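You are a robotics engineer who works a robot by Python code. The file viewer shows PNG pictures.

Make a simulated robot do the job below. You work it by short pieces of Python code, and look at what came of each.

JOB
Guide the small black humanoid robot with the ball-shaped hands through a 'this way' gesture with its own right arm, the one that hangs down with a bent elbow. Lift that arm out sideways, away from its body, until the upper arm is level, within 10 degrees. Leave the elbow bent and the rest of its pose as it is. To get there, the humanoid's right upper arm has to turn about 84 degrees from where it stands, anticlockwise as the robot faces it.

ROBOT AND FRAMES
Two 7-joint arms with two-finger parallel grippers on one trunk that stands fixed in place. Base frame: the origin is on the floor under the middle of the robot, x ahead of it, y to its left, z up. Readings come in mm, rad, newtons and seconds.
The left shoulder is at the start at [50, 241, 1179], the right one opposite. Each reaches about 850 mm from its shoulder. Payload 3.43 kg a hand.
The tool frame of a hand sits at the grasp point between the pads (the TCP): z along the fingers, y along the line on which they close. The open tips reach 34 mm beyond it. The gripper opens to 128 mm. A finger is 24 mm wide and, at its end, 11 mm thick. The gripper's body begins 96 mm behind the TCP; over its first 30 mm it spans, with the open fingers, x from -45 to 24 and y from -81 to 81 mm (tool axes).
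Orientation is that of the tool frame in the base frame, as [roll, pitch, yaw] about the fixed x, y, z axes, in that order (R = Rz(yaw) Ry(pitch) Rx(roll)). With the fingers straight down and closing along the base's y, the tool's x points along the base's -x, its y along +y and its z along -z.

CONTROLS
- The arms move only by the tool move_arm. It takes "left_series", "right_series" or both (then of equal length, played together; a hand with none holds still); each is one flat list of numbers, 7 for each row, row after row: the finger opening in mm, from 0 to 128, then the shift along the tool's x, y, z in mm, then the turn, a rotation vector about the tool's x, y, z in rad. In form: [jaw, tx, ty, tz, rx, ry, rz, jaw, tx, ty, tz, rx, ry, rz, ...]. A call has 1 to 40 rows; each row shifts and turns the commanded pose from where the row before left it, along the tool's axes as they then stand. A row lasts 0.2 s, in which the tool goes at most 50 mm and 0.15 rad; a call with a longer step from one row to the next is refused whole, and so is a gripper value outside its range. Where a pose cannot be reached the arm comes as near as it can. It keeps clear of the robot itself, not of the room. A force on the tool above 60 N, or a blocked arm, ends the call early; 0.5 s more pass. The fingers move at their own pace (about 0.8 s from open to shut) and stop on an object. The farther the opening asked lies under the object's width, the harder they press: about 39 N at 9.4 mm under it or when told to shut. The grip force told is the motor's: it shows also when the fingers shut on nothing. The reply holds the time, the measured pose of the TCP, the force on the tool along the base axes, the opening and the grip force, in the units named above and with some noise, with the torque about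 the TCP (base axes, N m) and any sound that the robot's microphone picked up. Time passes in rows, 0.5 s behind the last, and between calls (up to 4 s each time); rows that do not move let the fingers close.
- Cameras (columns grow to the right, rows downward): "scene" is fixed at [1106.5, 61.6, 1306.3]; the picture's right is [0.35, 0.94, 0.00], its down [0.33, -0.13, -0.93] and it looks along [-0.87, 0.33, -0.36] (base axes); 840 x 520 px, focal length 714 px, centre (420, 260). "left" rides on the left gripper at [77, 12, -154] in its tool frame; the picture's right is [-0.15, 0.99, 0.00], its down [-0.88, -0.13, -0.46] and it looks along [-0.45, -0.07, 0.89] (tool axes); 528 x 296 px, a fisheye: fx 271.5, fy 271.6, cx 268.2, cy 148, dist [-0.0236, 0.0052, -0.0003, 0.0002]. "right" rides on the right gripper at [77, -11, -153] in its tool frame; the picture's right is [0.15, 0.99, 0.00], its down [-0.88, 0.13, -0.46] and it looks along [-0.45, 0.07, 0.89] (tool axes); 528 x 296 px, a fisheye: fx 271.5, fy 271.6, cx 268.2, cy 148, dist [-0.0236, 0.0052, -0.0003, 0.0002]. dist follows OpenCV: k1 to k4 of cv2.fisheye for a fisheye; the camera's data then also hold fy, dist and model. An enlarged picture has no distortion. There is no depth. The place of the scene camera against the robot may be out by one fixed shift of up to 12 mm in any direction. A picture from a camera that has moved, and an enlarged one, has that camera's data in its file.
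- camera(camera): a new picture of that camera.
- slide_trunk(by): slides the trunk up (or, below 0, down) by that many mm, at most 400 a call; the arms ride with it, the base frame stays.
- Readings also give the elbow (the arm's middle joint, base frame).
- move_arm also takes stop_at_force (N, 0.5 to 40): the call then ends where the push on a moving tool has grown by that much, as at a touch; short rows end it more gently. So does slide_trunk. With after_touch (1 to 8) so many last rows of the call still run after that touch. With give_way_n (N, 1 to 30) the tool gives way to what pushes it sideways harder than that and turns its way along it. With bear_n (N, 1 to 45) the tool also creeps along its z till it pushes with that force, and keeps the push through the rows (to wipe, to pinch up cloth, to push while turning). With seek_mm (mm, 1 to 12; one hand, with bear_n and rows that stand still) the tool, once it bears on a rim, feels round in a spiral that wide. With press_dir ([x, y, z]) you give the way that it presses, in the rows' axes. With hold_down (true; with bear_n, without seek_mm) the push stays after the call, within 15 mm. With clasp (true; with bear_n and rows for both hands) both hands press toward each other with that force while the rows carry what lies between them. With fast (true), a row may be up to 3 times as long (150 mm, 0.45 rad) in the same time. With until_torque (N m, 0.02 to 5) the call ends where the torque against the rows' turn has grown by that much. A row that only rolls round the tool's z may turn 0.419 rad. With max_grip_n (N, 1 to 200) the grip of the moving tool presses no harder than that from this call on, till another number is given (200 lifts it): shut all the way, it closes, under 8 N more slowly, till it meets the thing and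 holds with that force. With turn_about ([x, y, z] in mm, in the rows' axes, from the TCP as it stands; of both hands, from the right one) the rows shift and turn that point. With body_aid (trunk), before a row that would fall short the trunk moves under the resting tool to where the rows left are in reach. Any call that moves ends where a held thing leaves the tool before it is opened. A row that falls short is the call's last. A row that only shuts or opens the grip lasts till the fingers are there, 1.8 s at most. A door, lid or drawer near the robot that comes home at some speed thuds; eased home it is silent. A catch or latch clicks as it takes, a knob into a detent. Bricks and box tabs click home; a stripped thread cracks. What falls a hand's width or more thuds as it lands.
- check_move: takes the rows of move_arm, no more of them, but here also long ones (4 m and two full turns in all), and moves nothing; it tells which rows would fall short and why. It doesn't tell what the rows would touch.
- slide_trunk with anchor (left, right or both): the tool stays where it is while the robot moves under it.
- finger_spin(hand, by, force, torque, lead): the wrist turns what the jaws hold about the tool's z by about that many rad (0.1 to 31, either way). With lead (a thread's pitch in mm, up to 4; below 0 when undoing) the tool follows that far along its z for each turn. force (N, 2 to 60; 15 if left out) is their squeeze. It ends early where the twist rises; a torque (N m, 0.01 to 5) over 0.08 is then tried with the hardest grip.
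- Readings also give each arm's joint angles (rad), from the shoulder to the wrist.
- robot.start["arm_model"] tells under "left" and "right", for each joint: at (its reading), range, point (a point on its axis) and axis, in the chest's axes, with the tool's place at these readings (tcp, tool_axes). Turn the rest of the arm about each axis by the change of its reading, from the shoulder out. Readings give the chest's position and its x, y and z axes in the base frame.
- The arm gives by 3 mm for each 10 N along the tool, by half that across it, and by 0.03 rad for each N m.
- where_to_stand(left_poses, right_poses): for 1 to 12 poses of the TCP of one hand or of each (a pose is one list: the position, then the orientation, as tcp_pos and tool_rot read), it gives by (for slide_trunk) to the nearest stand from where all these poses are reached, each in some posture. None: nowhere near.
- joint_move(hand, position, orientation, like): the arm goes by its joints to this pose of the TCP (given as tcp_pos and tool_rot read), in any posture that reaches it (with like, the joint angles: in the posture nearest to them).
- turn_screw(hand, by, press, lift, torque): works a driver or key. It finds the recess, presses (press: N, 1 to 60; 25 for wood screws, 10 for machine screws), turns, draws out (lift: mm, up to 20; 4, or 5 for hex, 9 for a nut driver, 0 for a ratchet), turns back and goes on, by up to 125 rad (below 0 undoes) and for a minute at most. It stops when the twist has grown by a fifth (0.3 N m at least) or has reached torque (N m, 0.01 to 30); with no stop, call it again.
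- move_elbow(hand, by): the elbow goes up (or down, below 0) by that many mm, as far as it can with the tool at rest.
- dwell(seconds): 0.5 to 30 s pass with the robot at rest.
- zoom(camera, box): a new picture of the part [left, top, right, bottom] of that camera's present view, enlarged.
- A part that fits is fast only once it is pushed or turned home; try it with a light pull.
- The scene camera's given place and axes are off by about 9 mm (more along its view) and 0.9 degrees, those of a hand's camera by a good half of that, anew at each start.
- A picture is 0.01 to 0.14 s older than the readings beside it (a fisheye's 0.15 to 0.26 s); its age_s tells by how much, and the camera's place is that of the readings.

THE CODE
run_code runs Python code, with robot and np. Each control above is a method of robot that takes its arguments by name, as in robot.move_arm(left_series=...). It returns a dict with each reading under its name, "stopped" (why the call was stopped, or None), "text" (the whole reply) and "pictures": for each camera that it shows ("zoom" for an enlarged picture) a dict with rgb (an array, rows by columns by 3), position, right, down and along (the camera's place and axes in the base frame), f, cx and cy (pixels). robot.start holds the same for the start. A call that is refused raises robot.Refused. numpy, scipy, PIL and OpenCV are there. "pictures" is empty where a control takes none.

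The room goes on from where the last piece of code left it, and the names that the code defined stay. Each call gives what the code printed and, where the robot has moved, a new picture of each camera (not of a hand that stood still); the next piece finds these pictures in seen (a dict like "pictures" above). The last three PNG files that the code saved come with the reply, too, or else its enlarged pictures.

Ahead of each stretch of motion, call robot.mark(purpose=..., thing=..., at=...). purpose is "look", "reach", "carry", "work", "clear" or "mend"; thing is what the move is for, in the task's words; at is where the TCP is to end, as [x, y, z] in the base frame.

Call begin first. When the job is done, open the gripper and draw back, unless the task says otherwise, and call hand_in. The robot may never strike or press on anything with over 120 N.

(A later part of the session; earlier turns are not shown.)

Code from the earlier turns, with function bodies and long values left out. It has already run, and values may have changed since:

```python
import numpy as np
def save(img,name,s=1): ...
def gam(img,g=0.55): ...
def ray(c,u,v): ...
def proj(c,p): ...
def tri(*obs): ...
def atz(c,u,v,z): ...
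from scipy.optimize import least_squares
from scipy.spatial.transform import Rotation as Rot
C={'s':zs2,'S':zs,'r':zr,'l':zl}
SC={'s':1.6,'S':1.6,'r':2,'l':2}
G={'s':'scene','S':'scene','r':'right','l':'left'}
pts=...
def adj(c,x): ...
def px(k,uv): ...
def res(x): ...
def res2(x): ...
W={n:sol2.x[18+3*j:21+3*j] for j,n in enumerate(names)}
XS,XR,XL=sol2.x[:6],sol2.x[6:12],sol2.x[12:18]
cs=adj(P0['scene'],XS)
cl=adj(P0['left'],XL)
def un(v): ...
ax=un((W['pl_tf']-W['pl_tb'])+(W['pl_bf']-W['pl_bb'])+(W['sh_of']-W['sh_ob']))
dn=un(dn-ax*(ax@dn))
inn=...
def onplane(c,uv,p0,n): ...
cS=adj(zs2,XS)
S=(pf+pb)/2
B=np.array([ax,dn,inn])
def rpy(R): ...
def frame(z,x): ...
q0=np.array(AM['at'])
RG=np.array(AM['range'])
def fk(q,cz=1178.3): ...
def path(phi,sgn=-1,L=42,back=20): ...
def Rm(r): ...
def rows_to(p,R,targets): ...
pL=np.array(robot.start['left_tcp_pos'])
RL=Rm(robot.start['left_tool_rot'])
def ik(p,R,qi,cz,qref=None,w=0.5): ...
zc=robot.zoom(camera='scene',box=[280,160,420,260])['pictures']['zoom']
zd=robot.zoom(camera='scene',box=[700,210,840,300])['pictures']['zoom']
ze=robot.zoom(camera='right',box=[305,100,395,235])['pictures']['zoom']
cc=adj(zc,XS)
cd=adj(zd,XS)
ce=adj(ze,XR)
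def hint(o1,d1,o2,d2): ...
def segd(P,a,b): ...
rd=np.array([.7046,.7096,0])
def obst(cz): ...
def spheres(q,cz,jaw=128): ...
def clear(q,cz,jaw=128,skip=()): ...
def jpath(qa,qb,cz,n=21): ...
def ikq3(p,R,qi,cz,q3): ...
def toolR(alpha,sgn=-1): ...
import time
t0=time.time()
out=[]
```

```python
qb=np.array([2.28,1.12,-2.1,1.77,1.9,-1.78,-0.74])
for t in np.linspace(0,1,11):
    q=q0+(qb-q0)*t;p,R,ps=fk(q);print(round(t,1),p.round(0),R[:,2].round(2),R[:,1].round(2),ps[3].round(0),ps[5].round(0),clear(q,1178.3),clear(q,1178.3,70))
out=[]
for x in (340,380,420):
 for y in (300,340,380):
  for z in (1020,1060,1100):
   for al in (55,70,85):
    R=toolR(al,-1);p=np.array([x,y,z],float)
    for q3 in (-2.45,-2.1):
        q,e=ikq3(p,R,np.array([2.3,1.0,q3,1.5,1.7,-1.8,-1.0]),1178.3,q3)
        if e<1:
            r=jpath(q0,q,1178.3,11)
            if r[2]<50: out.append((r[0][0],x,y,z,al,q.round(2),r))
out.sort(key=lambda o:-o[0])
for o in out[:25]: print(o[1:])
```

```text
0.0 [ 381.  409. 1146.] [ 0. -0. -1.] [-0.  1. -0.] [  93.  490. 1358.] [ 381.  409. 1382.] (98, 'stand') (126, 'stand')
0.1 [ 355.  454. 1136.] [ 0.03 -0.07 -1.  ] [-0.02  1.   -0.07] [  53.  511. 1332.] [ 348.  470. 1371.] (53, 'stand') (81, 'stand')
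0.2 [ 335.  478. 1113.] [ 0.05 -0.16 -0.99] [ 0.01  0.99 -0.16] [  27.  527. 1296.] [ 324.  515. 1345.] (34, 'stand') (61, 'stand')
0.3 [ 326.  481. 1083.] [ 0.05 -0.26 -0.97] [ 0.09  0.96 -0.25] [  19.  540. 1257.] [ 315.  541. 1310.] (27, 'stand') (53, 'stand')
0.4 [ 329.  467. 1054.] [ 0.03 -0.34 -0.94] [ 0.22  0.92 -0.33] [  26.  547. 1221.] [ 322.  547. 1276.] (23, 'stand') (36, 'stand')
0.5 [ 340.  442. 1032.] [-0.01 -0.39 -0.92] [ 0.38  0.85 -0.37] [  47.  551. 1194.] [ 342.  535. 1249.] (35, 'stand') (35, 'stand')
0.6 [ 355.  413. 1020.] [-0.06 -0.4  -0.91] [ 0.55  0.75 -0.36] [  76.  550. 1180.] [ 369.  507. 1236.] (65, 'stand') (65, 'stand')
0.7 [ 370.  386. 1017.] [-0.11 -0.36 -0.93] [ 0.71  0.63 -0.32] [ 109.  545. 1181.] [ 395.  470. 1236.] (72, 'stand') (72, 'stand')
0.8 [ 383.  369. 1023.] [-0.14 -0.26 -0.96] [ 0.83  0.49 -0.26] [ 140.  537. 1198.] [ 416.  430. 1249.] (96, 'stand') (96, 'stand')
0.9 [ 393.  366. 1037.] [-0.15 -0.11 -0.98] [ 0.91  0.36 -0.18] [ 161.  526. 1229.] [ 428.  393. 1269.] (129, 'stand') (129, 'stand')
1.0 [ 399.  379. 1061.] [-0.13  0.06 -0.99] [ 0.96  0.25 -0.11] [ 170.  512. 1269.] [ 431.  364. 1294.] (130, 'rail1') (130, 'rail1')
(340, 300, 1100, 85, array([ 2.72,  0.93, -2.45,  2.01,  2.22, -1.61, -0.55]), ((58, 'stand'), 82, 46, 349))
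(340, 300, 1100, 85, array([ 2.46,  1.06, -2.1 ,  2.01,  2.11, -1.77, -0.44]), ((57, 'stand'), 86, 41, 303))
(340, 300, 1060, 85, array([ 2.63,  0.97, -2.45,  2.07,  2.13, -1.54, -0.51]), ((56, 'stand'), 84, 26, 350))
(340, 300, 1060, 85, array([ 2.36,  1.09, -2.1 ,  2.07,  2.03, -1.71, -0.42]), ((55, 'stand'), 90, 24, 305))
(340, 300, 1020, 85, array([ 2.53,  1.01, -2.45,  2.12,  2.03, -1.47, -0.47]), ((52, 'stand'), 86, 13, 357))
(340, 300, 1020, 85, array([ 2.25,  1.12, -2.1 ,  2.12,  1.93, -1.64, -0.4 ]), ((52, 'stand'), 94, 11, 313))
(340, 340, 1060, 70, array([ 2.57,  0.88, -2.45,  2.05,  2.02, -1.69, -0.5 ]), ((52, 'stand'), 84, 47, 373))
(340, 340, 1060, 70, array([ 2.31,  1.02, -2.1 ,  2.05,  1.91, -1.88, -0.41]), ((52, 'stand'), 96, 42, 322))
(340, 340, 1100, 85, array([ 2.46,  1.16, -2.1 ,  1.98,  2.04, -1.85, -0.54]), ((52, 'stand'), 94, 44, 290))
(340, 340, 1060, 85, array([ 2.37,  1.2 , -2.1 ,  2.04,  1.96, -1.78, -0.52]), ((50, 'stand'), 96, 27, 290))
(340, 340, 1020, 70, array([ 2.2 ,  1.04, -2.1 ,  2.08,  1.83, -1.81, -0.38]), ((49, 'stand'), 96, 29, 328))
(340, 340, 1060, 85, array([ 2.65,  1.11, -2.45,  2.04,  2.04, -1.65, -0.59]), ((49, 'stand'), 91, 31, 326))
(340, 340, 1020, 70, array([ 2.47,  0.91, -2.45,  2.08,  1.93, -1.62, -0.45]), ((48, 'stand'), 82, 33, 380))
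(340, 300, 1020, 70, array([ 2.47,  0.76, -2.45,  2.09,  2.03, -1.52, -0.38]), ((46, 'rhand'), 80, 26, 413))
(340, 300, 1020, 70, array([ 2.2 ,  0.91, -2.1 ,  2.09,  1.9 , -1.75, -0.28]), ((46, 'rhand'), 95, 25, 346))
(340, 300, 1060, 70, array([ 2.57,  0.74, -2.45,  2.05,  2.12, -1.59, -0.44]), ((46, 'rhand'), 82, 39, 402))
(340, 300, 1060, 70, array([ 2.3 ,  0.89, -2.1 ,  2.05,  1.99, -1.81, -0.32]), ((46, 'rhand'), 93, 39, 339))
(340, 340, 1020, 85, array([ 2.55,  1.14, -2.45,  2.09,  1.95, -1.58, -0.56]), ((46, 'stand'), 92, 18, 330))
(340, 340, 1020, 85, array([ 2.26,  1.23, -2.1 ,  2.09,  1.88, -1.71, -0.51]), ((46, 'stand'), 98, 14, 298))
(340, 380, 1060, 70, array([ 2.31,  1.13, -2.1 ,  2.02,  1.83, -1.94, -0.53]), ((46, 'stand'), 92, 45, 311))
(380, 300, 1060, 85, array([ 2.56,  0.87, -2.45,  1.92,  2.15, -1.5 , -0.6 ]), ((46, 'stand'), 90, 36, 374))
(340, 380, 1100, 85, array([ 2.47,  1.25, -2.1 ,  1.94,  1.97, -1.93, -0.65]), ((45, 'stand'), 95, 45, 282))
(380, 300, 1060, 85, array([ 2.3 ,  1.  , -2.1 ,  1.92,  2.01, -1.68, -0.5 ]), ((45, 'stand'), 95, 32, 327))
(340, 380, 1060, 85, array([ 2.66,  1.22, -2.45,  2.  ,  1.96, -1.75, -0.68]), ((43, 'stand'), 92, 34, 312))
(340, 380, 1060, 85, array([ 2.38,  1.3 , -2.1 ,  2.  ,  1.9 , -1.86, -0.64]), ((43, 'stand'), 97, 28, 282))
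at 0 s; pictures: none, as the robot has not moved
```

```python
def loc(p): return (B@(p-S)).round(1)
for n,uv,pl,val in [('plate corners',(440,276),2,-20.5),('',(619,381),2,-20.5),('',(517,679),2,-20.5),('',(346,566),2,-20.5),
   ('forearm br',(535,748),2,-24.6),('bracket low outer',(657,397),0,22),('bracket low inner',(762,352),0,22),('band',(584,495),0,18),('band',(683,458),0,19),('band',(668,530),0,19),('inner edge',(706,382),0,17),('inner low',(636,560),0,15),('fore top',(600,768),2,-14)]:
    print(n,loc(onplane(cS,px('s',uv),S+B[pl]*val,B[pl])))
q1_,e=ikq3(np.array([370,340,1040.]),toolR(80),np.array([2.3,1.0,-2.2,1.5,1.7,-1.8,-1.0]),1178.3,-2.2);print(q1_.round(2),e,jpath(q0,q1_,1178.3,41))
from scipy.spatial.transform import Slerp
from scipy.interpolate import CubicSpline
def HP(a_,d_,i_): return S+ax*a_+dn*d_+inn*i_
def arc(p0,R0,th):
    Q=Rot.from_rotvec(-ax*np.radians(th)).as_matrix();return S+Q@(p0-S),Q@R0
CZ=1078.3
way=[(np.array([370,340,940.]),80),(np.array([470,455,925.]),48),(HP(0,26,-75),20),(HP(0,46,-45),0),(HP(0,52,-25),-7)]
seq=[]
for (pa,aa),(pb,ab) in zip(way[:-1],way[1:]):
    for t in np.linspace(0,1,5)[:-1]: seq.append((pa+(pb-pa)*t,toolR(aa+(ab-aa)*t)))
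for th in range(0,85,12): seq.append(arc(way[-1][0],toolR(way[-1][1]),th))
q=q1_.copy()
for p,R in seq:
    q,e=ik(p,R,q,CZ);ps=fk(q,CZ)[2]
    print(p.round(0),q.round(2),round(e,1),ps[3].round(0),ps[5].round(0),clear(q,CZ,72,skip=('harm','hfore')))
```

```text
plate corners [-15.9   9.2 -20.5]
 [ 18.7   9.2 -20.5]
 [ 18.1  65.9 -20.5]
 [-16.6  65.5 -20.5]
forearm br [ 26.7  72.4 -24.6]
bracket low outer [ 22.   11.9 -13.7]
bracket low inner [22.  10.3 14.6]
band [ 18.   31.3 -18.4]
band [19.  30.2  6.8]
band [19.  44.8  9.8]
inner edge [17.  17.7 10. ]
inner low [15.  53.3 10.8]
fore top [ 32.8  75.5 -14. ]
[ 2.33  1.06 -2.2   1.95  1.92 -1.71 -0.55] 3.390367524418676e-13 ((40, 'stand'), 100, 32, 333)
[370. 340. 940.] [ 2.33  1.06 -2.2   1.95  1.92 -1.71 -0.55] 0.0 [ 178.  503. 1185.] [ 406.  307. 1171.] (109, 'rail1')
[395. 369. 936.] [ 2.29  0.96 -2.24  1.84  1.85 -1.75 -0.61] 0.0 [ 201.  486. 1194.] [ 438.  305. 1159.] (82, 'rail1')
[420. 398. 932.] [ 2.24  0.87 -2.29  1.71  1.77 -1.78 -0.68] 0.0 [ 224.  467. 1199.] [ 470.  304. 1143.] (58, 'rail1')
[445. 426. 929.] [ 2.18  0.78 -2.33  1.58  1.69 -1.8  -0.76] 0.0 [ 247.  447. 1199.] [ 501.  305. 1123.] (39, 'rail1')
[470. 455. 925.] [ 2.11  0.68 -2.39  1.43  1.61 -1.81 -0.83] 0.0 [ 270.  426. 1194.] [ 530.  308. 1099.] (30, 'rail1')
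[491. 468. 920.] [ 2.03  0.59 -2.42  1.31  1.55 -1.81 -0.87] 0.0 [ 293.  402. 1183.] [ 554.  300. 1074.] (29, 'rail1')
[511. 481. 915.] [ 1.95  0.5  -2.46  1.17  1.5  -1.81 -0.92] 0.0 [ 314.  378. 1166.] [ 577.  296. 1046.] (32, 'post')
[532. 493. 910.] [ 1.85  0.41 -2.51  0.99  1.45 -1.81 -0.99] 0.0 [ 332.  352. 1142.] [ 599.  293. 1016.] (36, 'post')
[553. 506. 905.] [ 1.72  0.32 -2.54  0.77  1.37 -1.8  -1.08] 0.0 [ 346.  328. 1106.] [619. 294. 985.] (36, 'post')
[550. 513. 899.] [ 1.67  0.31 -2.54  0.75  1.29 -1.83 -1.06] 0.0 [ 348.  326. 1091.] [617. 294. 960.] (36, 'post')
[548. 519. 893.] [ 1.61  0.31 -2.54  0.73  1.22 -1.85 -1.06] 0.0 [ 349.  324. 1075.] [613. 296. 934.] (36, 'post')
[546. 526. 888.] [ 1.55  0.3  -2.54  0.69  1.14 -1.86 -1.06] 0.0 [ 348.  321. 1056.] [609. 299. 908.] (31, 'torso')
[543. 532. 882.] [ 1.49  0.29 -2.54  0.63  1.06 -1.88 -1.06] 0.0 [ 347.  319. 1036.] [605. 304. 882.] (24, 'torso')
[542. 537. 880.] [ 1.46  0.29 -2.54  0.61  1.04 -1.88 -1.06] 0.0 [ 346.  319. 1029.] [602. 309. 873.] (19, 'torso')
[540. 541. 878.] [ 1.44  0.29 -2.54  0.59  1.01 -1.88 -1.07] 0.0 [ 344.  319. 1022.] [600. 313. 864.] (15, 'torso')
[539. 546. 876.] [ 1.41  0.29 -2.54  0.56  0.98 -1.87 -1.07] 0.0 [ 343.  319. 1014.] [598. 318. 854.] (10, 'torso')
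[537. 550. 874.] [ 1.38  0.29 -2.54  0.53  0.95 -1.87 -1.08] 0.0 [ 341.  319. 1006.] [595. 323. 845.] (5, 'torso')
[541. 541. 881.] [ 1.52  0.36 -2.44  0.7   1.03 -1.87 -1.06] 0.0 [ 343.  337. 1049.] [604. 315. 902.] (15, 'torso')
[544. 534. 890.] [ 1.63  0.42 -2.34  0.79  1.12 -1.85 -1.08] 0.0 [ 338.  355. 1082.] [610. 318. 959.] (23, 'torso')
[546. 529. 901.] [ 1.71  0.49 -2.25  0.83  1.2  -1.83 -1.13] 0.0 [ 329.  373. 1106.] [ 612.  333. 1015.] (31, 'torso')
[548. 526. 912.] [ 1.78  0.56 -2.16  0.83  1.3  -1.8  -1.2 ] 0.0 [ 318.  390. 1123.] [ 612.  359. 1066.] (36, 'rail1')
[550. 526. 924.] [ 1.82  0.61 -2.08  0.78  1.4  -1.79 -1.29] 0.0 [ 308.  404. 1134.] [ 607.  394. 1112.] (30, 'rail1')
[551. 528. 936.] [ 1.84  0.65 -1.99  0.67  1.5  -1.78 -1.4 ] 0.0 [ 300.  413. 1139.] [ 600.  438. 1149.] (46, 'torso')
[551. 532. 948.] [ 1.84  0.65 -1.91  0.48  1.6  -1.8  -1.55] 0.0 [ 301.  412. 1140.] [ 590.  488. 1176.] (48, 'torso')
at 0 s; pictures: none, as the robot has not moved
```

```python
def fl(v): return [float(x) for x in v]
robot.mark(purpose='reach',thing="the humanoid's right upper arm",at=[370,340,940])
r=robot.joint_move(hand='left',position=[370,340,1040],orientation=fl(rpy(toolR(80))),like=fl(q1_))
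print(r['text'])
if np.abs(np.array(r['left_joint angles'])-q1_).max()<0.5 and not r['stopped']:
    r=robot.slide_trunk(by=-100);print(r['text'])
```

```text
t: 5.1
left_tcp_pos: [370.6, 339.7, 1040.8]
left_tool_rot: [-3.027, -0.172, 1.817]
left_ft_force: [0.2, -0.6, 0.5]
left_torque: [-0.01, -0.01, -0.01]
left_grip_width: 128.0
left_grasp_force: 0.1
left_joint angles: [2.323, 1.061, -2.183, 1.957, 1.918, -1.716, -0.541]
left_elbow: [179.0, 500.9, 1283.2]
right_tcp_pos: [437.4, 48.3, 1123.3]
right_tool_rot: [-3.141, 0.0, 3.14]
right_ft_force: [0.0, -0.6, 0.5]
right_torque: [0.03, 0.01, 0.02]
right_grip_width: 128.0
right_grasp_force: 0.0
right_joint angles: [1.997, 0.023, -1.559, 1.262, -1.169, 1.717, -1.871]
right_elbow: [335.4, -231.7, 1307.8]
trunk travel left (down, up): [-350.0, 51.0]
chest position: [-0.8, -0.6, 1177.9]
chest axes: [[1.0, 0.0, 0.0001], [0.0, 1.0, 0.0001], [-0.0001, -0.0001, 1.0]]
t: 6.8
left_tcp_pos: [369.9, 340.1, 939.9]
left_tool_rot: [-3.027, -0.172, 1.817]
left_ft_force: [0.0, 0.9, -1.3]
left_torque: [0.0, 0.01, -0.02]
left_grip_width: 128.0
left_grasp_force: 0.2
left_joint angles: [2.318, 1.063, -2.176, 1.958, 1.918, -1.717, -0.536]
left_elbow: [178.4, 504.7, 1182.2]
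right_tcp_pos: [436.2, 48.5, 1023.7]
right_tool_rot: [-3.141, 0.0, 3.14]
right_ft_force: [0.0, 0.4, -0.4]
right_torque: [0.0, -0.02, -0.03]
right_grip_width: 128.0
right_grasp_force: 0.0
right_joint angles: [1.998, 0.023, -1.559, 1.262, -1.168, 1.717, -1.871]
right_elbow: [330.0, -230.2, 1210.1]
trunk travel left (down, up): [-250.0, 151.0]
chest position: [0.1, 0.4, 1078.1]
chest axes: [[1.0, 0.0, 0.0002], [0.0, 1.0, 0.0001], [-0.0002, -0.0001, 1.0]]
at 7 s; pictures: scene, right, left
```

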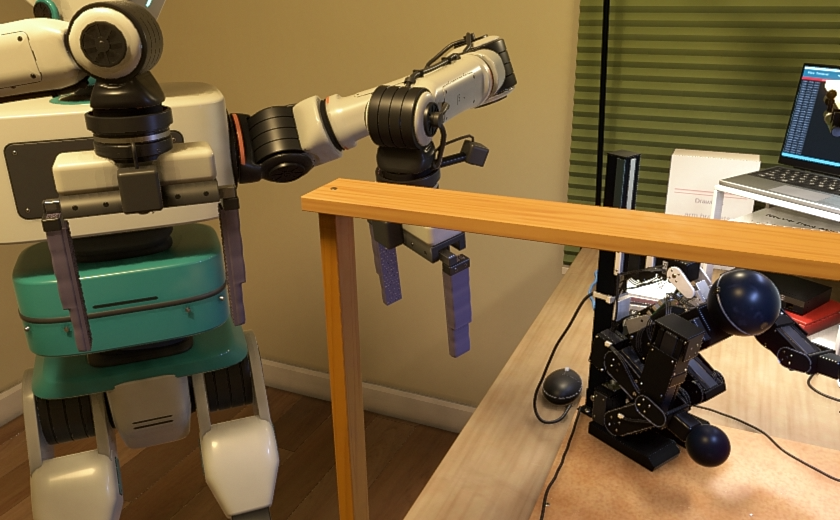

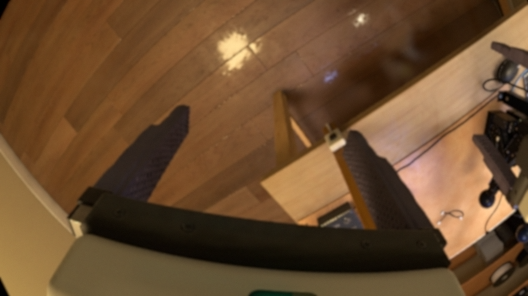

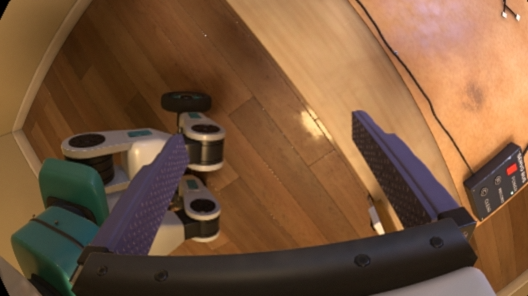

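```python
view1=dict(seen)
def cur(r): return np.array(r['left_tcp_pos']),Rm(r['left_tool_rot'])
pc,Rc=cur(r)
wp=np.array([np.r_[pc,80],np.r_[468,452,927,49],np.r_[HP(0,26,-78),20]])
sp=CubicSpline([0,.55,1],wp,bc_type='natural')
N=16;u=np.linspace(0,1,N+1)[1:];u=0.5*u+0.5*(3*u**2-2*u**3)
tg=[(128+(72-128)*min(1,t*1.5),sp(t)[:3],toolR(sp(t)[3])) for t in u]
q=np.array(r['left_joint angles'])
print([ (q:=ik(p,R,q,CZ)[0]) is None or clear(q,CZ,j,skip=('harm','hfore')) for j,p,R in tg])
rows=rows_to(pc,Rc,tg)
ck=robot.check_move(left_series=rows);print(ck['text'])
if not ck.get('left hand would fall short') or 'row' not in str(ck.get('left hand would fall short')):
    robot.mark(purpose='reach',thing="the humanoid's right upper arm",at=fl(tg[-1][1]))
    r=robot.move_arm(left_series=rows);print(r['text']);cmd=(tg[-1][1],tg[-1][2]);print(cmd[0],rpy(cmd[1]))
```

```text
[(103, 'rail1'), (95, 'rail1'), (86, 'rail1'), (76, 'rail1'), (65, 'rail1'), (54, 'rail1'), (43, 'rail1'), (33, 'rail1'), (27, 'rail1'), (27, 'rail1'), (33, 'rail1'), (34, 'post'), (35, 'post'), (36, 'post'), (34, 'post'), (34, 'post')]
every row is in reach
t: 10.6
left_tcp_pos: [553.2, 502.7, 904.8]
left_tool_rot: [-2.826, -1.206, 1.537]
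left_ft_force: [-0.4, -1.1, -0.3]
left_torque: [0.02, -0.02, -0.01]
left_grip_width: 72.9
left_grasp_force: 0.0
left_joint angles: [1.686, 0.353, -2.407, 0.775, 1.248, -1.854, -1.084]
left_elbow: [344.0, 335.3, 1100.0]
right_tcp_pos: [437.4, 48.4, 1021.9]
right_tool_rot: [-3.141, 0.0, 3.14]
right_ft_force: [-0.3, 0.0, 0.3]
right_torque: [0.01, -0.02, -0.02]
right_grip_width: 128.0
right_grasp_force: 0.1
right_joint angles: [1.995, 0.024, -1.56, 1.265, -1.169, 1.714, -1.871]
right_elbow: [331.3, -231.4, 1210.3]
left joints allow a turn about the tool's z of: [1.92, -4.189]
trunk travel left (down, up): [-250.0, 151.0]
chest position: [-0.2, 0.3, 1078.6]
chest axes: [[1.0, 0.0, 0.0006], [0.0, 1.0, 0.0003], [-0.0006, -0.0003, 1.0]]
[553.7196946  503.23850052 905.32341896] [-2.82210994 -1.20492213  1.53461843]
at 11 s; pictures: scene, left
```

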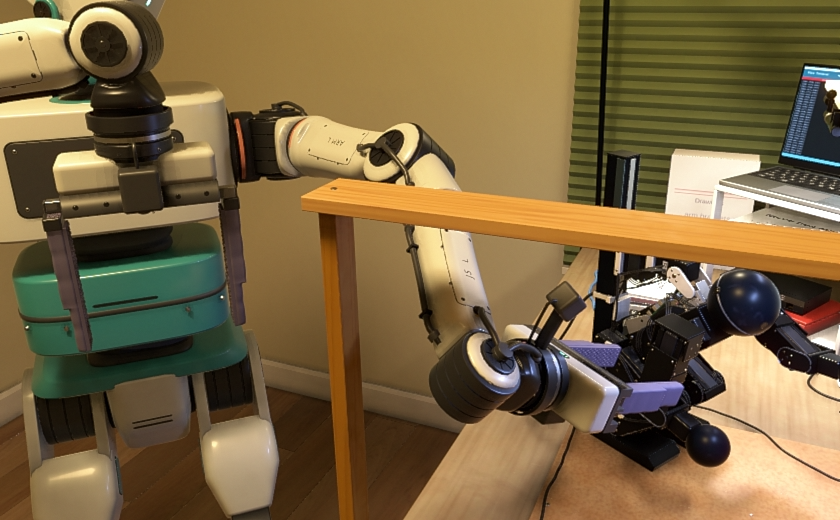

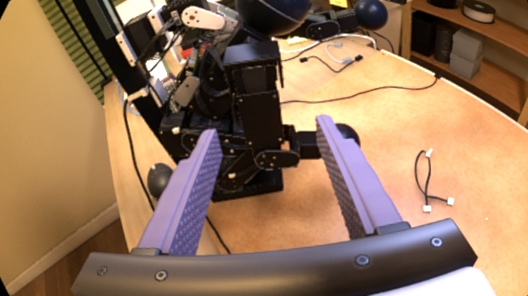

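```python
r2=r
zm=robot.zoom(camera='left',box=[195,30,345,180])['pictures']['zoom'];save(gam(zm['rgb']),'a.png',2.4)
print({a:(b if a!='rgb' else b.shape) for a,b in zm.items()})
zn=robot.zoom(camera='scene',box=[570,310,730,430])['pictures']['zoom'];save(gam(zn['rgb']),'b.png',1.6)
for n in ('pl_tb','pl_tf','pl_bb','pl_bf','elb','sh_ob','sh_of','sh_ib','hip','hipcon','hole','shincon','ball','toe'): print(n,((proj(zm,W[n])+.5)*2.4).round(0))
p2,R2=cur(r2)
for sy in(-1,1):
    for sx in(-1,1):
        P=p2+R2@np.array([11*sx,sy*72.9/2,34]);print(sy,sx,((proj(zm,P)+.5)*2.4).round(0),((proj(adj(zn,XS),P)+.5)*1.6).round(0))
```

```text
{'position': array([ 609. ,  396.2, 1028. ]), 'right': array([ 0.9483,  0.1993, -0.2472]), 'down': array([-0.0112, -0.7572, -0.6531]), 'along': array([-0.3174,  0.6221, -0.7157]), 'f': 863.9, 'cx': 257.1, 'cy': 419.1, 'age_s': 0.186, 'rgb': (528, 528, 3)}
pl_tb [438. 567.]
pl_tf [713. 528.]
pl_bb [511. 918.]
pl_bf [752. 887.]
elb [ 655. 1056.]
sh_ob [279. 270.]
sh_of [759. 189.]
sh_ib [302. 101.]
hip [ 80. 924.]
hipcon [-104.  821.]
hole [-22. 448.]
shincon [ 363. 1187.]
ball [1228.  927.]
toe [ 760. 1305.]
-1 -1 [ 265. 1002.] [420. 403.]
-1 1 [213. 801.] [472. 285.]
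1 -1 [986. 904.] [786. 638.]
1 1 [970. 693.] [844. 514.]
at 11 s; pictures: a.png, b.png
```

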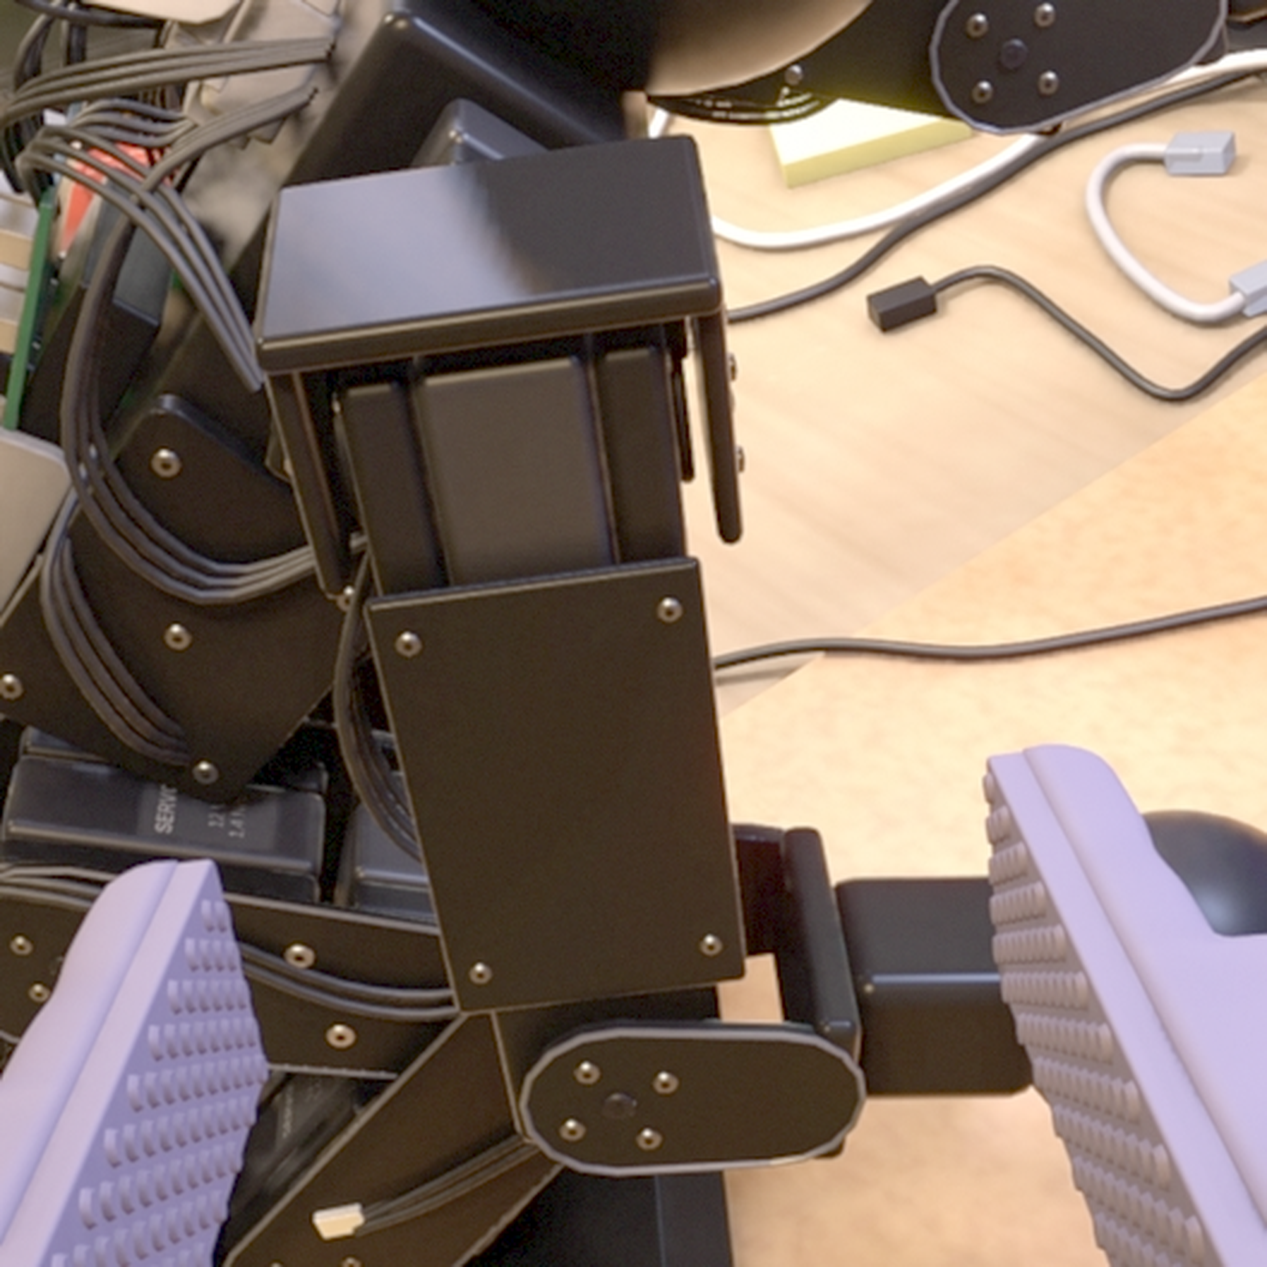

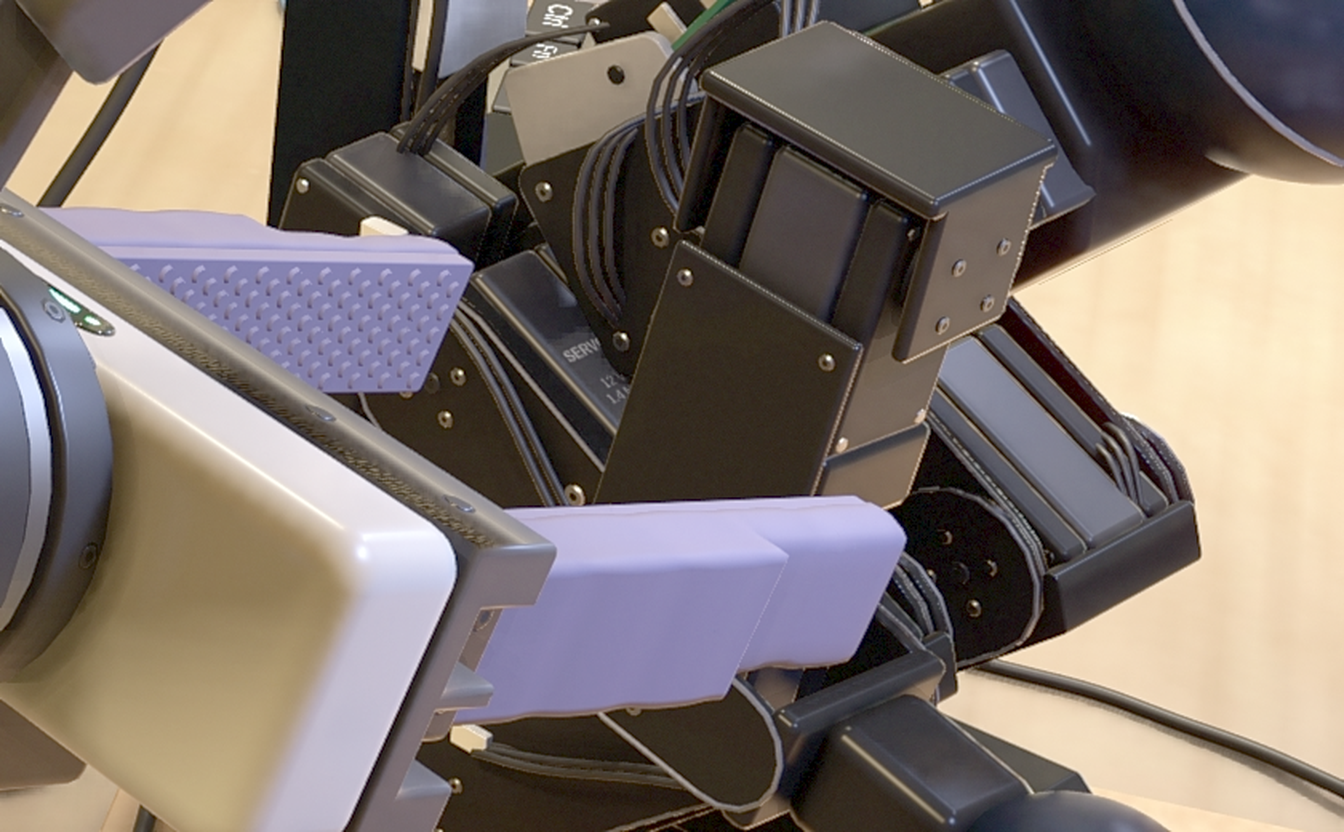

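```python
C['m']=zm;SC['m']=2.4;G['m']='left';C['n']=zn;SC['n']=1.6;G['n']='scene'
for n,uv in dict(pl_tb=(407,643),pl_tf=(669,609),pl_bb=(479,972),pl_bf=(710,944),elb=(618,1104),sh_ob=(260,343),sh_of=(716,280),shincon=(338,1220)).items(): pts[n]['m']=uv
pts['sh_ib']={'s':(583,57),'m':(283,188)}
pts['sh_if']={'s':(812,180),'m':(692,138)}
pts['t1']={'r':(683,454),'m':(165,462)}
pts['t2']={'r':(598,385),'m':(176,636)}
pts['t3']={'r':(631,304),'m':(10,686),'s':(301,226)}
pts['t4']={'r':(525,337),'m':(204,771),'s':(378,376)}
pts['t5']={'r':(565,458),'m':(346,597),'s':(417,271)}
pts['th1']={'r':(381,337),'m':(299,955),'s':(332,530)}
pts['th2']={'r':(329,314),'m':(340,1036),'s':(321,617)}
pts['lelb']={'m':(1012,52),'S':(1107,297)}
pts['e1']={'m':(587,1072),'s':(380,658),'r':(223,492)}
pts['e2']={'m':(665,1082),'s':(421,704),'r':(202,509)}
pts['e3']={'m':(648,1138),'s':(390,741),'r':(184,486)}
pts['e4']={'m':(571,1129),'s':(350,694),'r':(201,468)}
pts['ax1']={'s':(762,282),'m':(731,367)}
pts['ax2']={'s':(745,338),'m':(740,460)}
del pts['ax1'],pts['ax2']
names=list(pts)
pR0=np.array(robot.start['right_tcp_pos']);RR0=Rm(robot.start['right_tool_rot'])
TOOL={'l':RL,'m':R2}
def camk(k,x):
    if G[k]=='scene': return adj(C[k],x[:6])
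    if G[k]=='right': return adj(C[k],x[6:12])
    Rt=TOOL[k];e=np.r_[Rt@x[12:15],Rt@x[15:18]]
    if k=='m': e=e+x[18:24]
    return adj(C[k],e)
fing=[('a',(767,576),pL,RL,128,-1,1,3),('a',(322,624),pL,RL,128,-1,-1,3),('b',(238,610),pR0,RR0,128,-1,-1,3),('b',(757,545),pR0,RR0,128,-1,1,3),
 ('m',(213,861),p2,R2,72.5,1,-1,2),('m',(988,757),p2,R2,72.5,1,1,2),('m',(268,1070),p2,R2,72.5,-1,-1,3),('l',(72,535),pL,RL,128,1,1,2),
 ('n',(472,264),p2,R2,72.5,1,-1,1.5),('n',(420,391),p2,R2,72.5,-1,-1,1.5),('n',(852,496),p2,R2,72.5,1,1,1.5)]
NP=27
def res3(x):
    r=list(x[:3]/6)+list(x[3:6]/.009)+list(x[6:9]/3.5)+list(x[9:12]/.006)+list(x[12:15]/3.5)+list(x[15:18]/.006)+list(x[18:21]/.4)+list(x[21:24]/.002)+list(x[24:27]/.7)
    cc={k:camk(k,x) for k in C}
    for k,uv,p,R,j,sx,sy,s in fing:
        P=p+R@np.array([sx*(12+x[24]),sy*(j/2+x[25]),34+x[26]]);r+=list((proj(cc[k],P)-px(k,uv))/s)
    for j,n in enumerate(names):
        p=x[NP+3*j:NP+3+3*j]
        for k,uv in pts[n].items(): r+=list((proj(cc[k],p)-px(k,uv))/(3 if n.startswith('sh_') or n in('ball','zip') else 1.))
    return np.array(r)
x0=np.r_[XS,XR,np.zeros(15),np.concatenate([tri(*[(adj(C[k],XS) if G[k]=='scene' else C[k],*px(k,uv)) for k,uv in pts[n].items()])[0] for n in names])]
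s3=least_squares(res3,x0,loss='soft_l1',x_scale='jac')
np.set_printoptions(suppress=True,linewidth=160)
print(s3.cost,s3.x[:24].reshape(4,6).round(4),s3.x[24:27]);print(res3(s3.x)[27:49].round(1));print(np.abs(res3(s3.x)[49:]).max())
W3={n:s3.x[NP+3*j:NP+3+3*j] for j,n in enumerate(names)}
for n in names: print(n,W3[n].round(1),loc(W3[n]))
```

```text
91.11307671045198 [[-4.998   1.7485 -3.4388 -0.0178 -0.003  -0.0058]
 [-9.6115  0.3762  9.69   -0.0022  0.0085  0.0056]
 [ 6.3025 -0.3768  3.4874 -0.0024  0.0011 -0.0077]
 [-0.2045 -0.1291 -0.2927 -0.005   0.0001  0.0005]] [-0.53708357  0.79109829  0.29800237]
[-0.2 -0.4  0.7 -0.   0.4 -0.5 -0.4 -0.5 -0.6 -0.9 -1.3 -1.1 -0.7 -0.9  0.5 -1.2  0.1  2.6 -0.7  0.9 -0.4  1.9]
38.794691336460886
pl_tb [517.4 563.4 904.1] [-19.1  21.8 -10.5]
pl_tf [544.4 570.7 900.6] [  9.   22.2 -10.5]
pl_bb [513.2 556.8 858.7] [-19.7  67.9 -10.6]
pl_bf [540.2 564.1 855.1] [  8.4  68.3 -10.5]
elb [526.1 553.7 837. ] [ -5.8  88.8 -14.7]
sh_ob [513.1 565.5 938.3] [-26.5 -11.9 -11.1]
sh_of [554.9 578.7 932.2] [ 17.6 -11.   -9.2]
sh_ib [505.5 596.7 939.3] [-25.9 -16.5  20.6]
hip [435.5 578.2 837.4] [-86.4  92.2  33.2]
hipcon [417.1 578.1 859. ] [-106.5   72.3   35.7]
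hole [431.2 615.9 891.8] [-86.9  33.6  64.4]
hs1 [398.  573.2 861.5] [-126.4   72.    36. ]
hs2 [390.2 570.8 822.6] [-130.1  111.4   40. ]
hs3 [410.8 576.4 817.7] [-108.3  113.8   40.4]
shincon [455.8 578.9 773.3] [-59.5 153.7  35.5]
postscrew [364.2 592.4 722.5] [-138.2  209.3   78.8]
ball [591.1 593.8 814.2] [ 69.5 100.7   8.6]
zip [375.  604.9 900.5] [-144.6   31.    68.1]
toe [508.7 593.  720.5] [  0.8 199.8  40.4]
heel [409.5 564.8 721.8] [-101.8  210.2   40.2]
sh_if [546.9 608.9 932.9] [ 17.7 -15.1  21.9]
t1 [469.8 607.5 900.9] [-53.   22.8  44.9]
t2 [460.9 605.  875. ] [-59.3  49.3  47.8]
t3 [436.3 598.5 873.5] [-84.4  53.6  48.4]
t4 [455.5 603.8 851.2] [-62.2  73.4  50.7]
t5 [481.1 595.1 887.2] [-43.9  37.1  31.5]
th1 [468.  586.8 829.6] [-52.1  96.2  33.5]
th2 [467.7 586.7 811.1] [-50.3 114.4  35.5]
lelb [567.3 715.2 887.5] [ 69.9  13.6 122.9]
e1 [523.6 553.7 843.4] [ -8.9  82.6 -14.7]
e2 [532.4 555.7 839.1] [  0.5  85.9 -14.7]
e3 [528.3 553.8 830.1] [ -2.8  95.4 -14.5]
e4 [519.6 551.6 834.5] [-12.2  92.1 -14.7]
at 11 s; pictures: none, as the robot has not moved
```

```python
def report(x):
    cc={k:camk(k,x) for k in C}
    for j,n in enumerate(names):
        p=x[NP+3*j:NP+3+3*j]
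        e={k:(proj(cc[k],p)-px(k,uv)).round(1) for k,uv in pts[n].items()}
        if max(np.abs(v).max() for v in e.values())>1.2: print(n,e)
report(s3.x)
pts['t5'].pop('m')
pts['t5'].pop('s'); del pts['t5']; names=list(pts)
x0=np.r_[s3.x[:NP],np.concatenate([W3[n] for n in names])]
s3=least_squares(res3,x0,loss='soft_l1',x_scale='jac')
print(s3.cost,s3.x[:24].reshape(4,6).round(4),s3.x[24:27]);print(res3(s3.x)[27:49].round(1));report(s3.x)
W3={n:s3.x[NP+3*j:NP+3+3*j] for j,n in enumerate(names)}
cov=np.linalg.inv(s3.jac.T@s3.jac);print(np.sqrt(np.diag(cov))[NP:NP+3])
for n in names[:9]: print(n,W3[n].round(1),loc(W3[n]))
```

```text
sh_ob {'s': array([ 0.1, -0.7]), 'r': array([5.8, 5.6]), 'm': array([0.3, 4.9])}
sh_of {'s': array([ 0.3, -1.1]), 'r': array([2.2, 2.3]), 'm': array([0.4, 3.2])}
hs2 {'s': array([ 0.6, -0.4]), 'r': array([-0.4,  0.2]), 'l': array([-1.5, -1.1])}
zip {'S': array([-2.7,  1.4]), 'r': array([0.3, 0.6]), 'l': array([2.1, 0.5])}
sh_if {'s': array([-0.3,  1.3]), 'm': array([-0.5, -1.1])}
t5 {'r': array([-0.2,  0.8]), 'm': array([-38.8,   2.3]), 's': array([20. , -0.2])}
32.14298532635848 [[-4.8493  2.0743 -3.459  -0.0178 -0.0031 -0.0054]
 [-9.6963 -0.0414  9.8389 -0.0021  0.0084  0.0059]
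 [ 6.4498 -0.3508  3.4676 -0.0025  0.0014 -0.007 ]
 [-0.1851 -0.1227 -0.2897 -0.0058  0.0001  0.0003]] [-0.51485647  0.79979505  0.3400445 ]
[-0.2 -0.4  0.6 -0.   0.3 -0.5 -0.5 -0.5 -0.6 -0.7 -1.4 -1.1 -0.7 -0.8  0.4 -1.   0.2  2.5 -0.7  0.9 -0.4  1.9]
sh_ob {'s': array([ 0.2, -0.7]), 'r': array([5.4, 5.9]), 'm': array([0.3, 5.2])}
sh_of {'s': array([ 0.4, -1.1]), 'r': array([1.9, 2.4]), 'm': array([0.3, 3.2])}
hs2 {'s': array([ 0.6, -0.4]), 'r': array([-0.4,  0.2]), 'l': array([-1.6, -1.1])}
zip {'S': array([-2.7,  1.3]), 'r': array([0.2, 0.7]), 'l': array([2.1, 0.4])}
sh_if {'s': array([-0.3,  1.3]), 'm': array([-0.5, -1.1])}
[0.71905069 0.93779568 0.80636549]
pl_tb [517.4 563.4 904.1] [-19.1  21.8 -10.5]
pl_tf [544.5 570.7 900.7] [  9.1  22.1 -10.5]
pl_bb [513.2 556.9 858.7] [-19.8  67.9 -10.6]
pl_bf [540.2 564.2 855.1] [  8.4  68.3 -10.5]
elb [526.  553.8 836.9] [ -5.8  88.8 -14.6]
sh_ob [513.2 565.4 938.4] [-26.5 -11.9 -11.2]
sh_of [555.  578.6 932.3] [ 17.7 -11.   -9.2]
sh_ib [505.8 596.4 939.5] [-25.7 -16.6  20.3]
hip [435.4 578.2 837.3] [-86.5  92.2  33.3]
at 11 s; pictures: none, as the robot has not moved
```

```python
W=W3;X=s3.x;CC={k:camk(k,X) for k in C}
ax=un((W['pl_tf']-W['pl_tb'])+(W['pl_bf']-W['pl_bb']))
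dn=un((W['pl_bb']-W['pl_tb'])+(W['pl_bf']-W['pl_tf']));print(ax,dn,ax@dn)
dn=un(dn-ax*(ax@dn));inn=np.cross(ax,dn);inn*=np.sign(inn[1])
print('elbow screws',un(W['e2']-W['e4']+W['e3']-W['e1']))
PC=(W['pl_tf']+W['pl_tb']+W['pl_bf']+W['pl_bb'])/4
for h in (21.5,22.5,23.5):
    pf=onplane(CC['s'],px('s',(731,320)),PC+ax*h,ax);pb=onplane(CC['r'],px('r',(581,580)),PC-ax*h,ax)
    print(h,pf.round(1),pb.round(1),(np.array([dn,inn])@(pf-PC)).round(1),(np.array([dn,inn])@(pb-PC)).round(1))
pf=onplane(CC['s'],px('s',(731,320)),PC+ax*22.5,ax);pb=onplane(CC['r'],px('r',(581,580)),PC-ax*22.5,ax)
S=(pf+pb)/2;B=np.array([ax,dn,inn])
for n in ('pl_tb','pl_tf','pl_bb','pl_bf','elb','sh_ob','sh_of','sh_ib','sh_if','ball','th1','th2','t1','t4'): print(n,loc(W[n]))
for uv in((716,301),(762,282),(700,359),(745,338)): print('f',loc(onplane(CC['s'],px('s',uv),S+ax*22.5,ax)))
for uv in((540,569),(583,566),(577,594),(623,590)): print('b',loc(onplane(CC['r'],px('r',uv),S-ax*22.5,ax)))
for uv in((731,367),(740,460)): print('m',loc(onplane(CC['m'],px('m',uv),S+inn*-5,inn)))
for uv in((368,603),(697,560),(745,975),(460,1013)): print('plate',loc(onplane(CC['m'],px('m',uv),PC,inn)))
print('S',S,'abduction',np.degrees(np.arctan2(-inn[2],-dn[2])))
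```

```text
[ 0.95824933  0.25734234 -0.124632  ] [-0.09230053 -0.1411003  -0.98568317] -0.0019103337520516785
elbow screws [ 0.87591476  0.20736789 -0.43562815]
21.5 [546.3 596.9 910.1] [505.8 584.1 917. ] [-36.2  23.5] [-37.6  21.5]
22.5 [547.9 595.4 911.2] [505.3 582.5 918.1] [-37.3  21.5] [-38.4  19.9]
23.5 [549.5 593.8 912.3] [504.9 580.8 919.2] [-38.3  19.5] [-39.2  18.4]
pl_tb [-14.   14.8 -20.7]
pl_tf [ 14.1  14.7 -20.7]
pl_bb [-14.1  60.9 -20.7]
pl_bf [ 14.   60.9 -20.7]
elb [  0.1  81.6 -24.8]
sh_ob [-21.8 -18.9 -21.5]
sh_of [ 22.3 -18.5 -19.5]
sh_ib [-21.1 -23.6  10. ]
sh_if [ 22.4 -22.8  11.4]
ball [75.6 92.5 -1.5]
th1 [-46.2  89.5  23.5]
th2 [-44.2 107.7  25.5]
t1 [-47.9  16.1  35. ]
t4 [-56.5  66.9  40.6]
f [22.5 -4.6 -6.1]
f [22.5 -5.3  6.5]
f [22.5  6.6 -4.8]
f [22.5  5.5  7.3]
b [-22.5   5.7  -5.8]
b [-22.5   4.2   5.5]
b [-22.5  -5.1  -7.4]
b [-22.5  -6.4   4.8]
m [23.6 -4.  -5. ]
m [23.7  6.7 -5. ]
plate [-17.2   9.3 -20.7]
plate [ 17.6   9.4 -20.7]
plate [ 17.8  66.3 -20.7]
plate [-17.5  66.9 -20.7]
S [526.6166128  588.91101799 914.63380045] abduction 6.449790944182747
at 11 s; pictures: none, as the robot has not moved
```

```python
pg=HP(0.1,50,-24);Rg=toolR(-6)
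pm=HP(0.1,44,-50)
pc,Rc=cmd
print('from',loc(pc))
sp=CubicSpline([0,.55,1],np.array([pc,pm,pg]),bc_type='natural')
sl=Slerp([0,1],Rot.from_matrix([Rc,Rg]))
N=10;u=np.linspace(0,1,N+1)[1:];u=0.3*u+0.7*(3*u**2-2*u**3)
tg=[(72+(58-72)*t,sp(t),sl(t).as_matrix()) for t in u]
arcs=[(58,*arc(pg,Rg,th)) for th in np.linspace(0,84,22)[1:]]
q=np.array(r['left_joint angles'])
for j,p,R in tg+arcs[2::3]:
    q,e=ik(p,R,q,CZ);print(loc(p),loc(p+R[:,2]*34),q.round(2),round(e,1),clear(q,CZ,j,skip=('harm','hfore','torso')))
ck=robot.check_move(left_series=rows_to(pc,Rc,tg+arcs));print(ck['text'])
if ck['text'].startswith('every'):
    robot.mark(purpose='reach',thing="the humanoid's right upper arm",at=fl(pg))
    r=robot.move_arm(left_series=rows_to(pc,Rc,tg),stop_at_force=8);print(r['text']);cmd=(pg,Rg);print(pg,rpy(Rg))
    zg=robot.zoom(camera='left',box=[195,50,345,200])['pictures']['zoom'];save(gam(zg['rgb']),'a.png',2.4)
    zh=robot.zoom(camera='scene',box=[590,310,750,430])['pictures']['zoom'];save(gam(zh['rgb']),'b.png',1.6)
```

```text
from [  5.1  18.8 -88.2]
[  4.5  21.5 -84.6] [  4.6  28.7 -51.4] [ 1.68  0.35 -2.42  0.77  1.24 -1.85 -1.08] 0.0 (36, 'post')
[  3.6  26.  -78.6] [  3.7  31.9 -45.1] [ 1.66  0.35 -2.44  0.78  1.22 -1.85 -1.07] 0.0 (37, 'post')
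[  2.4  31.6 -70.8] [  2.5  35.9 -37.1] [ 1.64  0.35 -2.46  0.78  1.2  -1.85 -1.05] 0.0 (39, 'post')
[  1.3  37.4 -62.1] [  1.3  39.8 -28.2] [ 1.61  0.35 -2.49  0.77  1.17 -1.86 -1.04] 0.0 (42, 'post')
[  0.3  42.5 -53.2] [  0.4  42.8 -19.2] [ 1.57  0.34 -2.52  0.75  1.15 -1.86 -1.02] 0.0 (46, 'post')
[ -0.2  46.  -44.8] [ -0.1  44.3 -10.9] [ 1.53  0.34 -2.54  0.73  1.11 -1.86 -1.02] 0.0 (50, 'post')
[ -0.3  48.  -37.5] [-0.2 44.4 -3.7] [ 1.49  0.34 -2.54  0.7   1.06 -1.87 -1.02] 0.0 (55, 'post')
[ -0.1  49.1 -31.4] [-0.1 43.8  2.2] [ 1.46  0.34 -2.54  0.67  1.01 -1.87 -1.03] 0.0 (57, 'leg')
[  0.   49.7 -26.7] [ 0.  43.1  6.6] [ 1.43  0.34 -2.54  0.64  0.98 -1.87 -1.04] 0.0 (55, 'leg')
[  0.1  50.  -24. ] [ 0.1 42.7  9.2] [ 1.41  0.34 -2.54  0.62  0.96 -1.87 -1.04] 0.0 (55, 'leg')
[  0.1  43.9 -33.9] [ 0.1 43.7  0.1] [ 1.54  0.4  -2.44  0.76  1.04 -1.86 -1.04] 0.0 (59, 'leg')
[  0.1  35.9 -42.3] [ 0.1 42.8 -9. ] [ 1.64  0.47 -2.35  0.84  1.12 -1.84 -1.07] 0.0 (66, 'leg')
[  0.1  26.3 -48.8] [  0.1  40.  -17.6] [ 1.72  0.53 -2.26  0.88  1.21 -1.81 -1.12] 0.0 (67, 'neck')
[  0.1  15.6 -53.2] [  0.1  35.4 -25.6] [ 1.78  0.6  -2.17  0.87  1.31 -1.79 -1.2 ] 0.0 (48, 'rail1')
[  0.1   4.2 -55.3] [  0.1  29.3 -32.4] [ 1.82  0.65 -2.09  0.81  1.41 -1.77 -1.29] 0.0 (46, 'rail1')
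[  0.1  -7.4 -55. ] [  0.1  22.  -37.8] [ 1.84  0.69 -2.    0.7   1.51 -1.77 -1.41] 0.0 (64, 'neck')
[  0.1 -18.6 -52.2] [  0.1  13.6 -41.5] [ 1.83  0.68 -1.92  0.5   1.62 -1.79 -1.56] 0.0 (59, 'head')
every row is in reach
t: 14.1
left_tcp_pos: [527.8, 558.5, 869.0]
left_tool_rot: [-0.884, -1.404, -0.439]
left_ft_force: [1.3, -0.1, 0.0]
left_torque: [-0.01, 0.01, -0.01]
left_grip_width: 57.8
left_grasp_force: 0.1
left_joint angles: [1.382, 0.396, -2.318, 0.656, 0.738, -1.936, -1.08]
left_elbow: [334.2, 346.4, 1008.2]
right_tcp_pos: [437.8, 48.7, 1022.0]
right_tool_rot: [-3.141, 0.0, 3.14]
right_ft_force: [-0.1, 0.2, 0.0]
right_torque: [0.0, -0.02, -0.01]
right_grip_width: 128.0
right_grasp_force: 0.0
right_joint angles: [2.004, 0.021, -1.56, 1.257, -1.162, 1.719, -1.874]
right_elbow: [333.1, -227.9, 1207.1]
left joints allow a turn about the tool's z of: [1.92, -4.363]
trunk travel left (down, up): [-250.0, 151.0]
chest position: [0.3, 0.1, 1075.7]
chest axes: [[1.0, 0.0, 0.0001], [0.0, 1.0, 0.0], [-0.0001, 0.0, 1.0]]
[528.69879067 558.96145078 868.00014352] [-0.88083159 -1.40849112 -0.43410322]
at 14 s; pictures: scene, left, a.png, b.png
```

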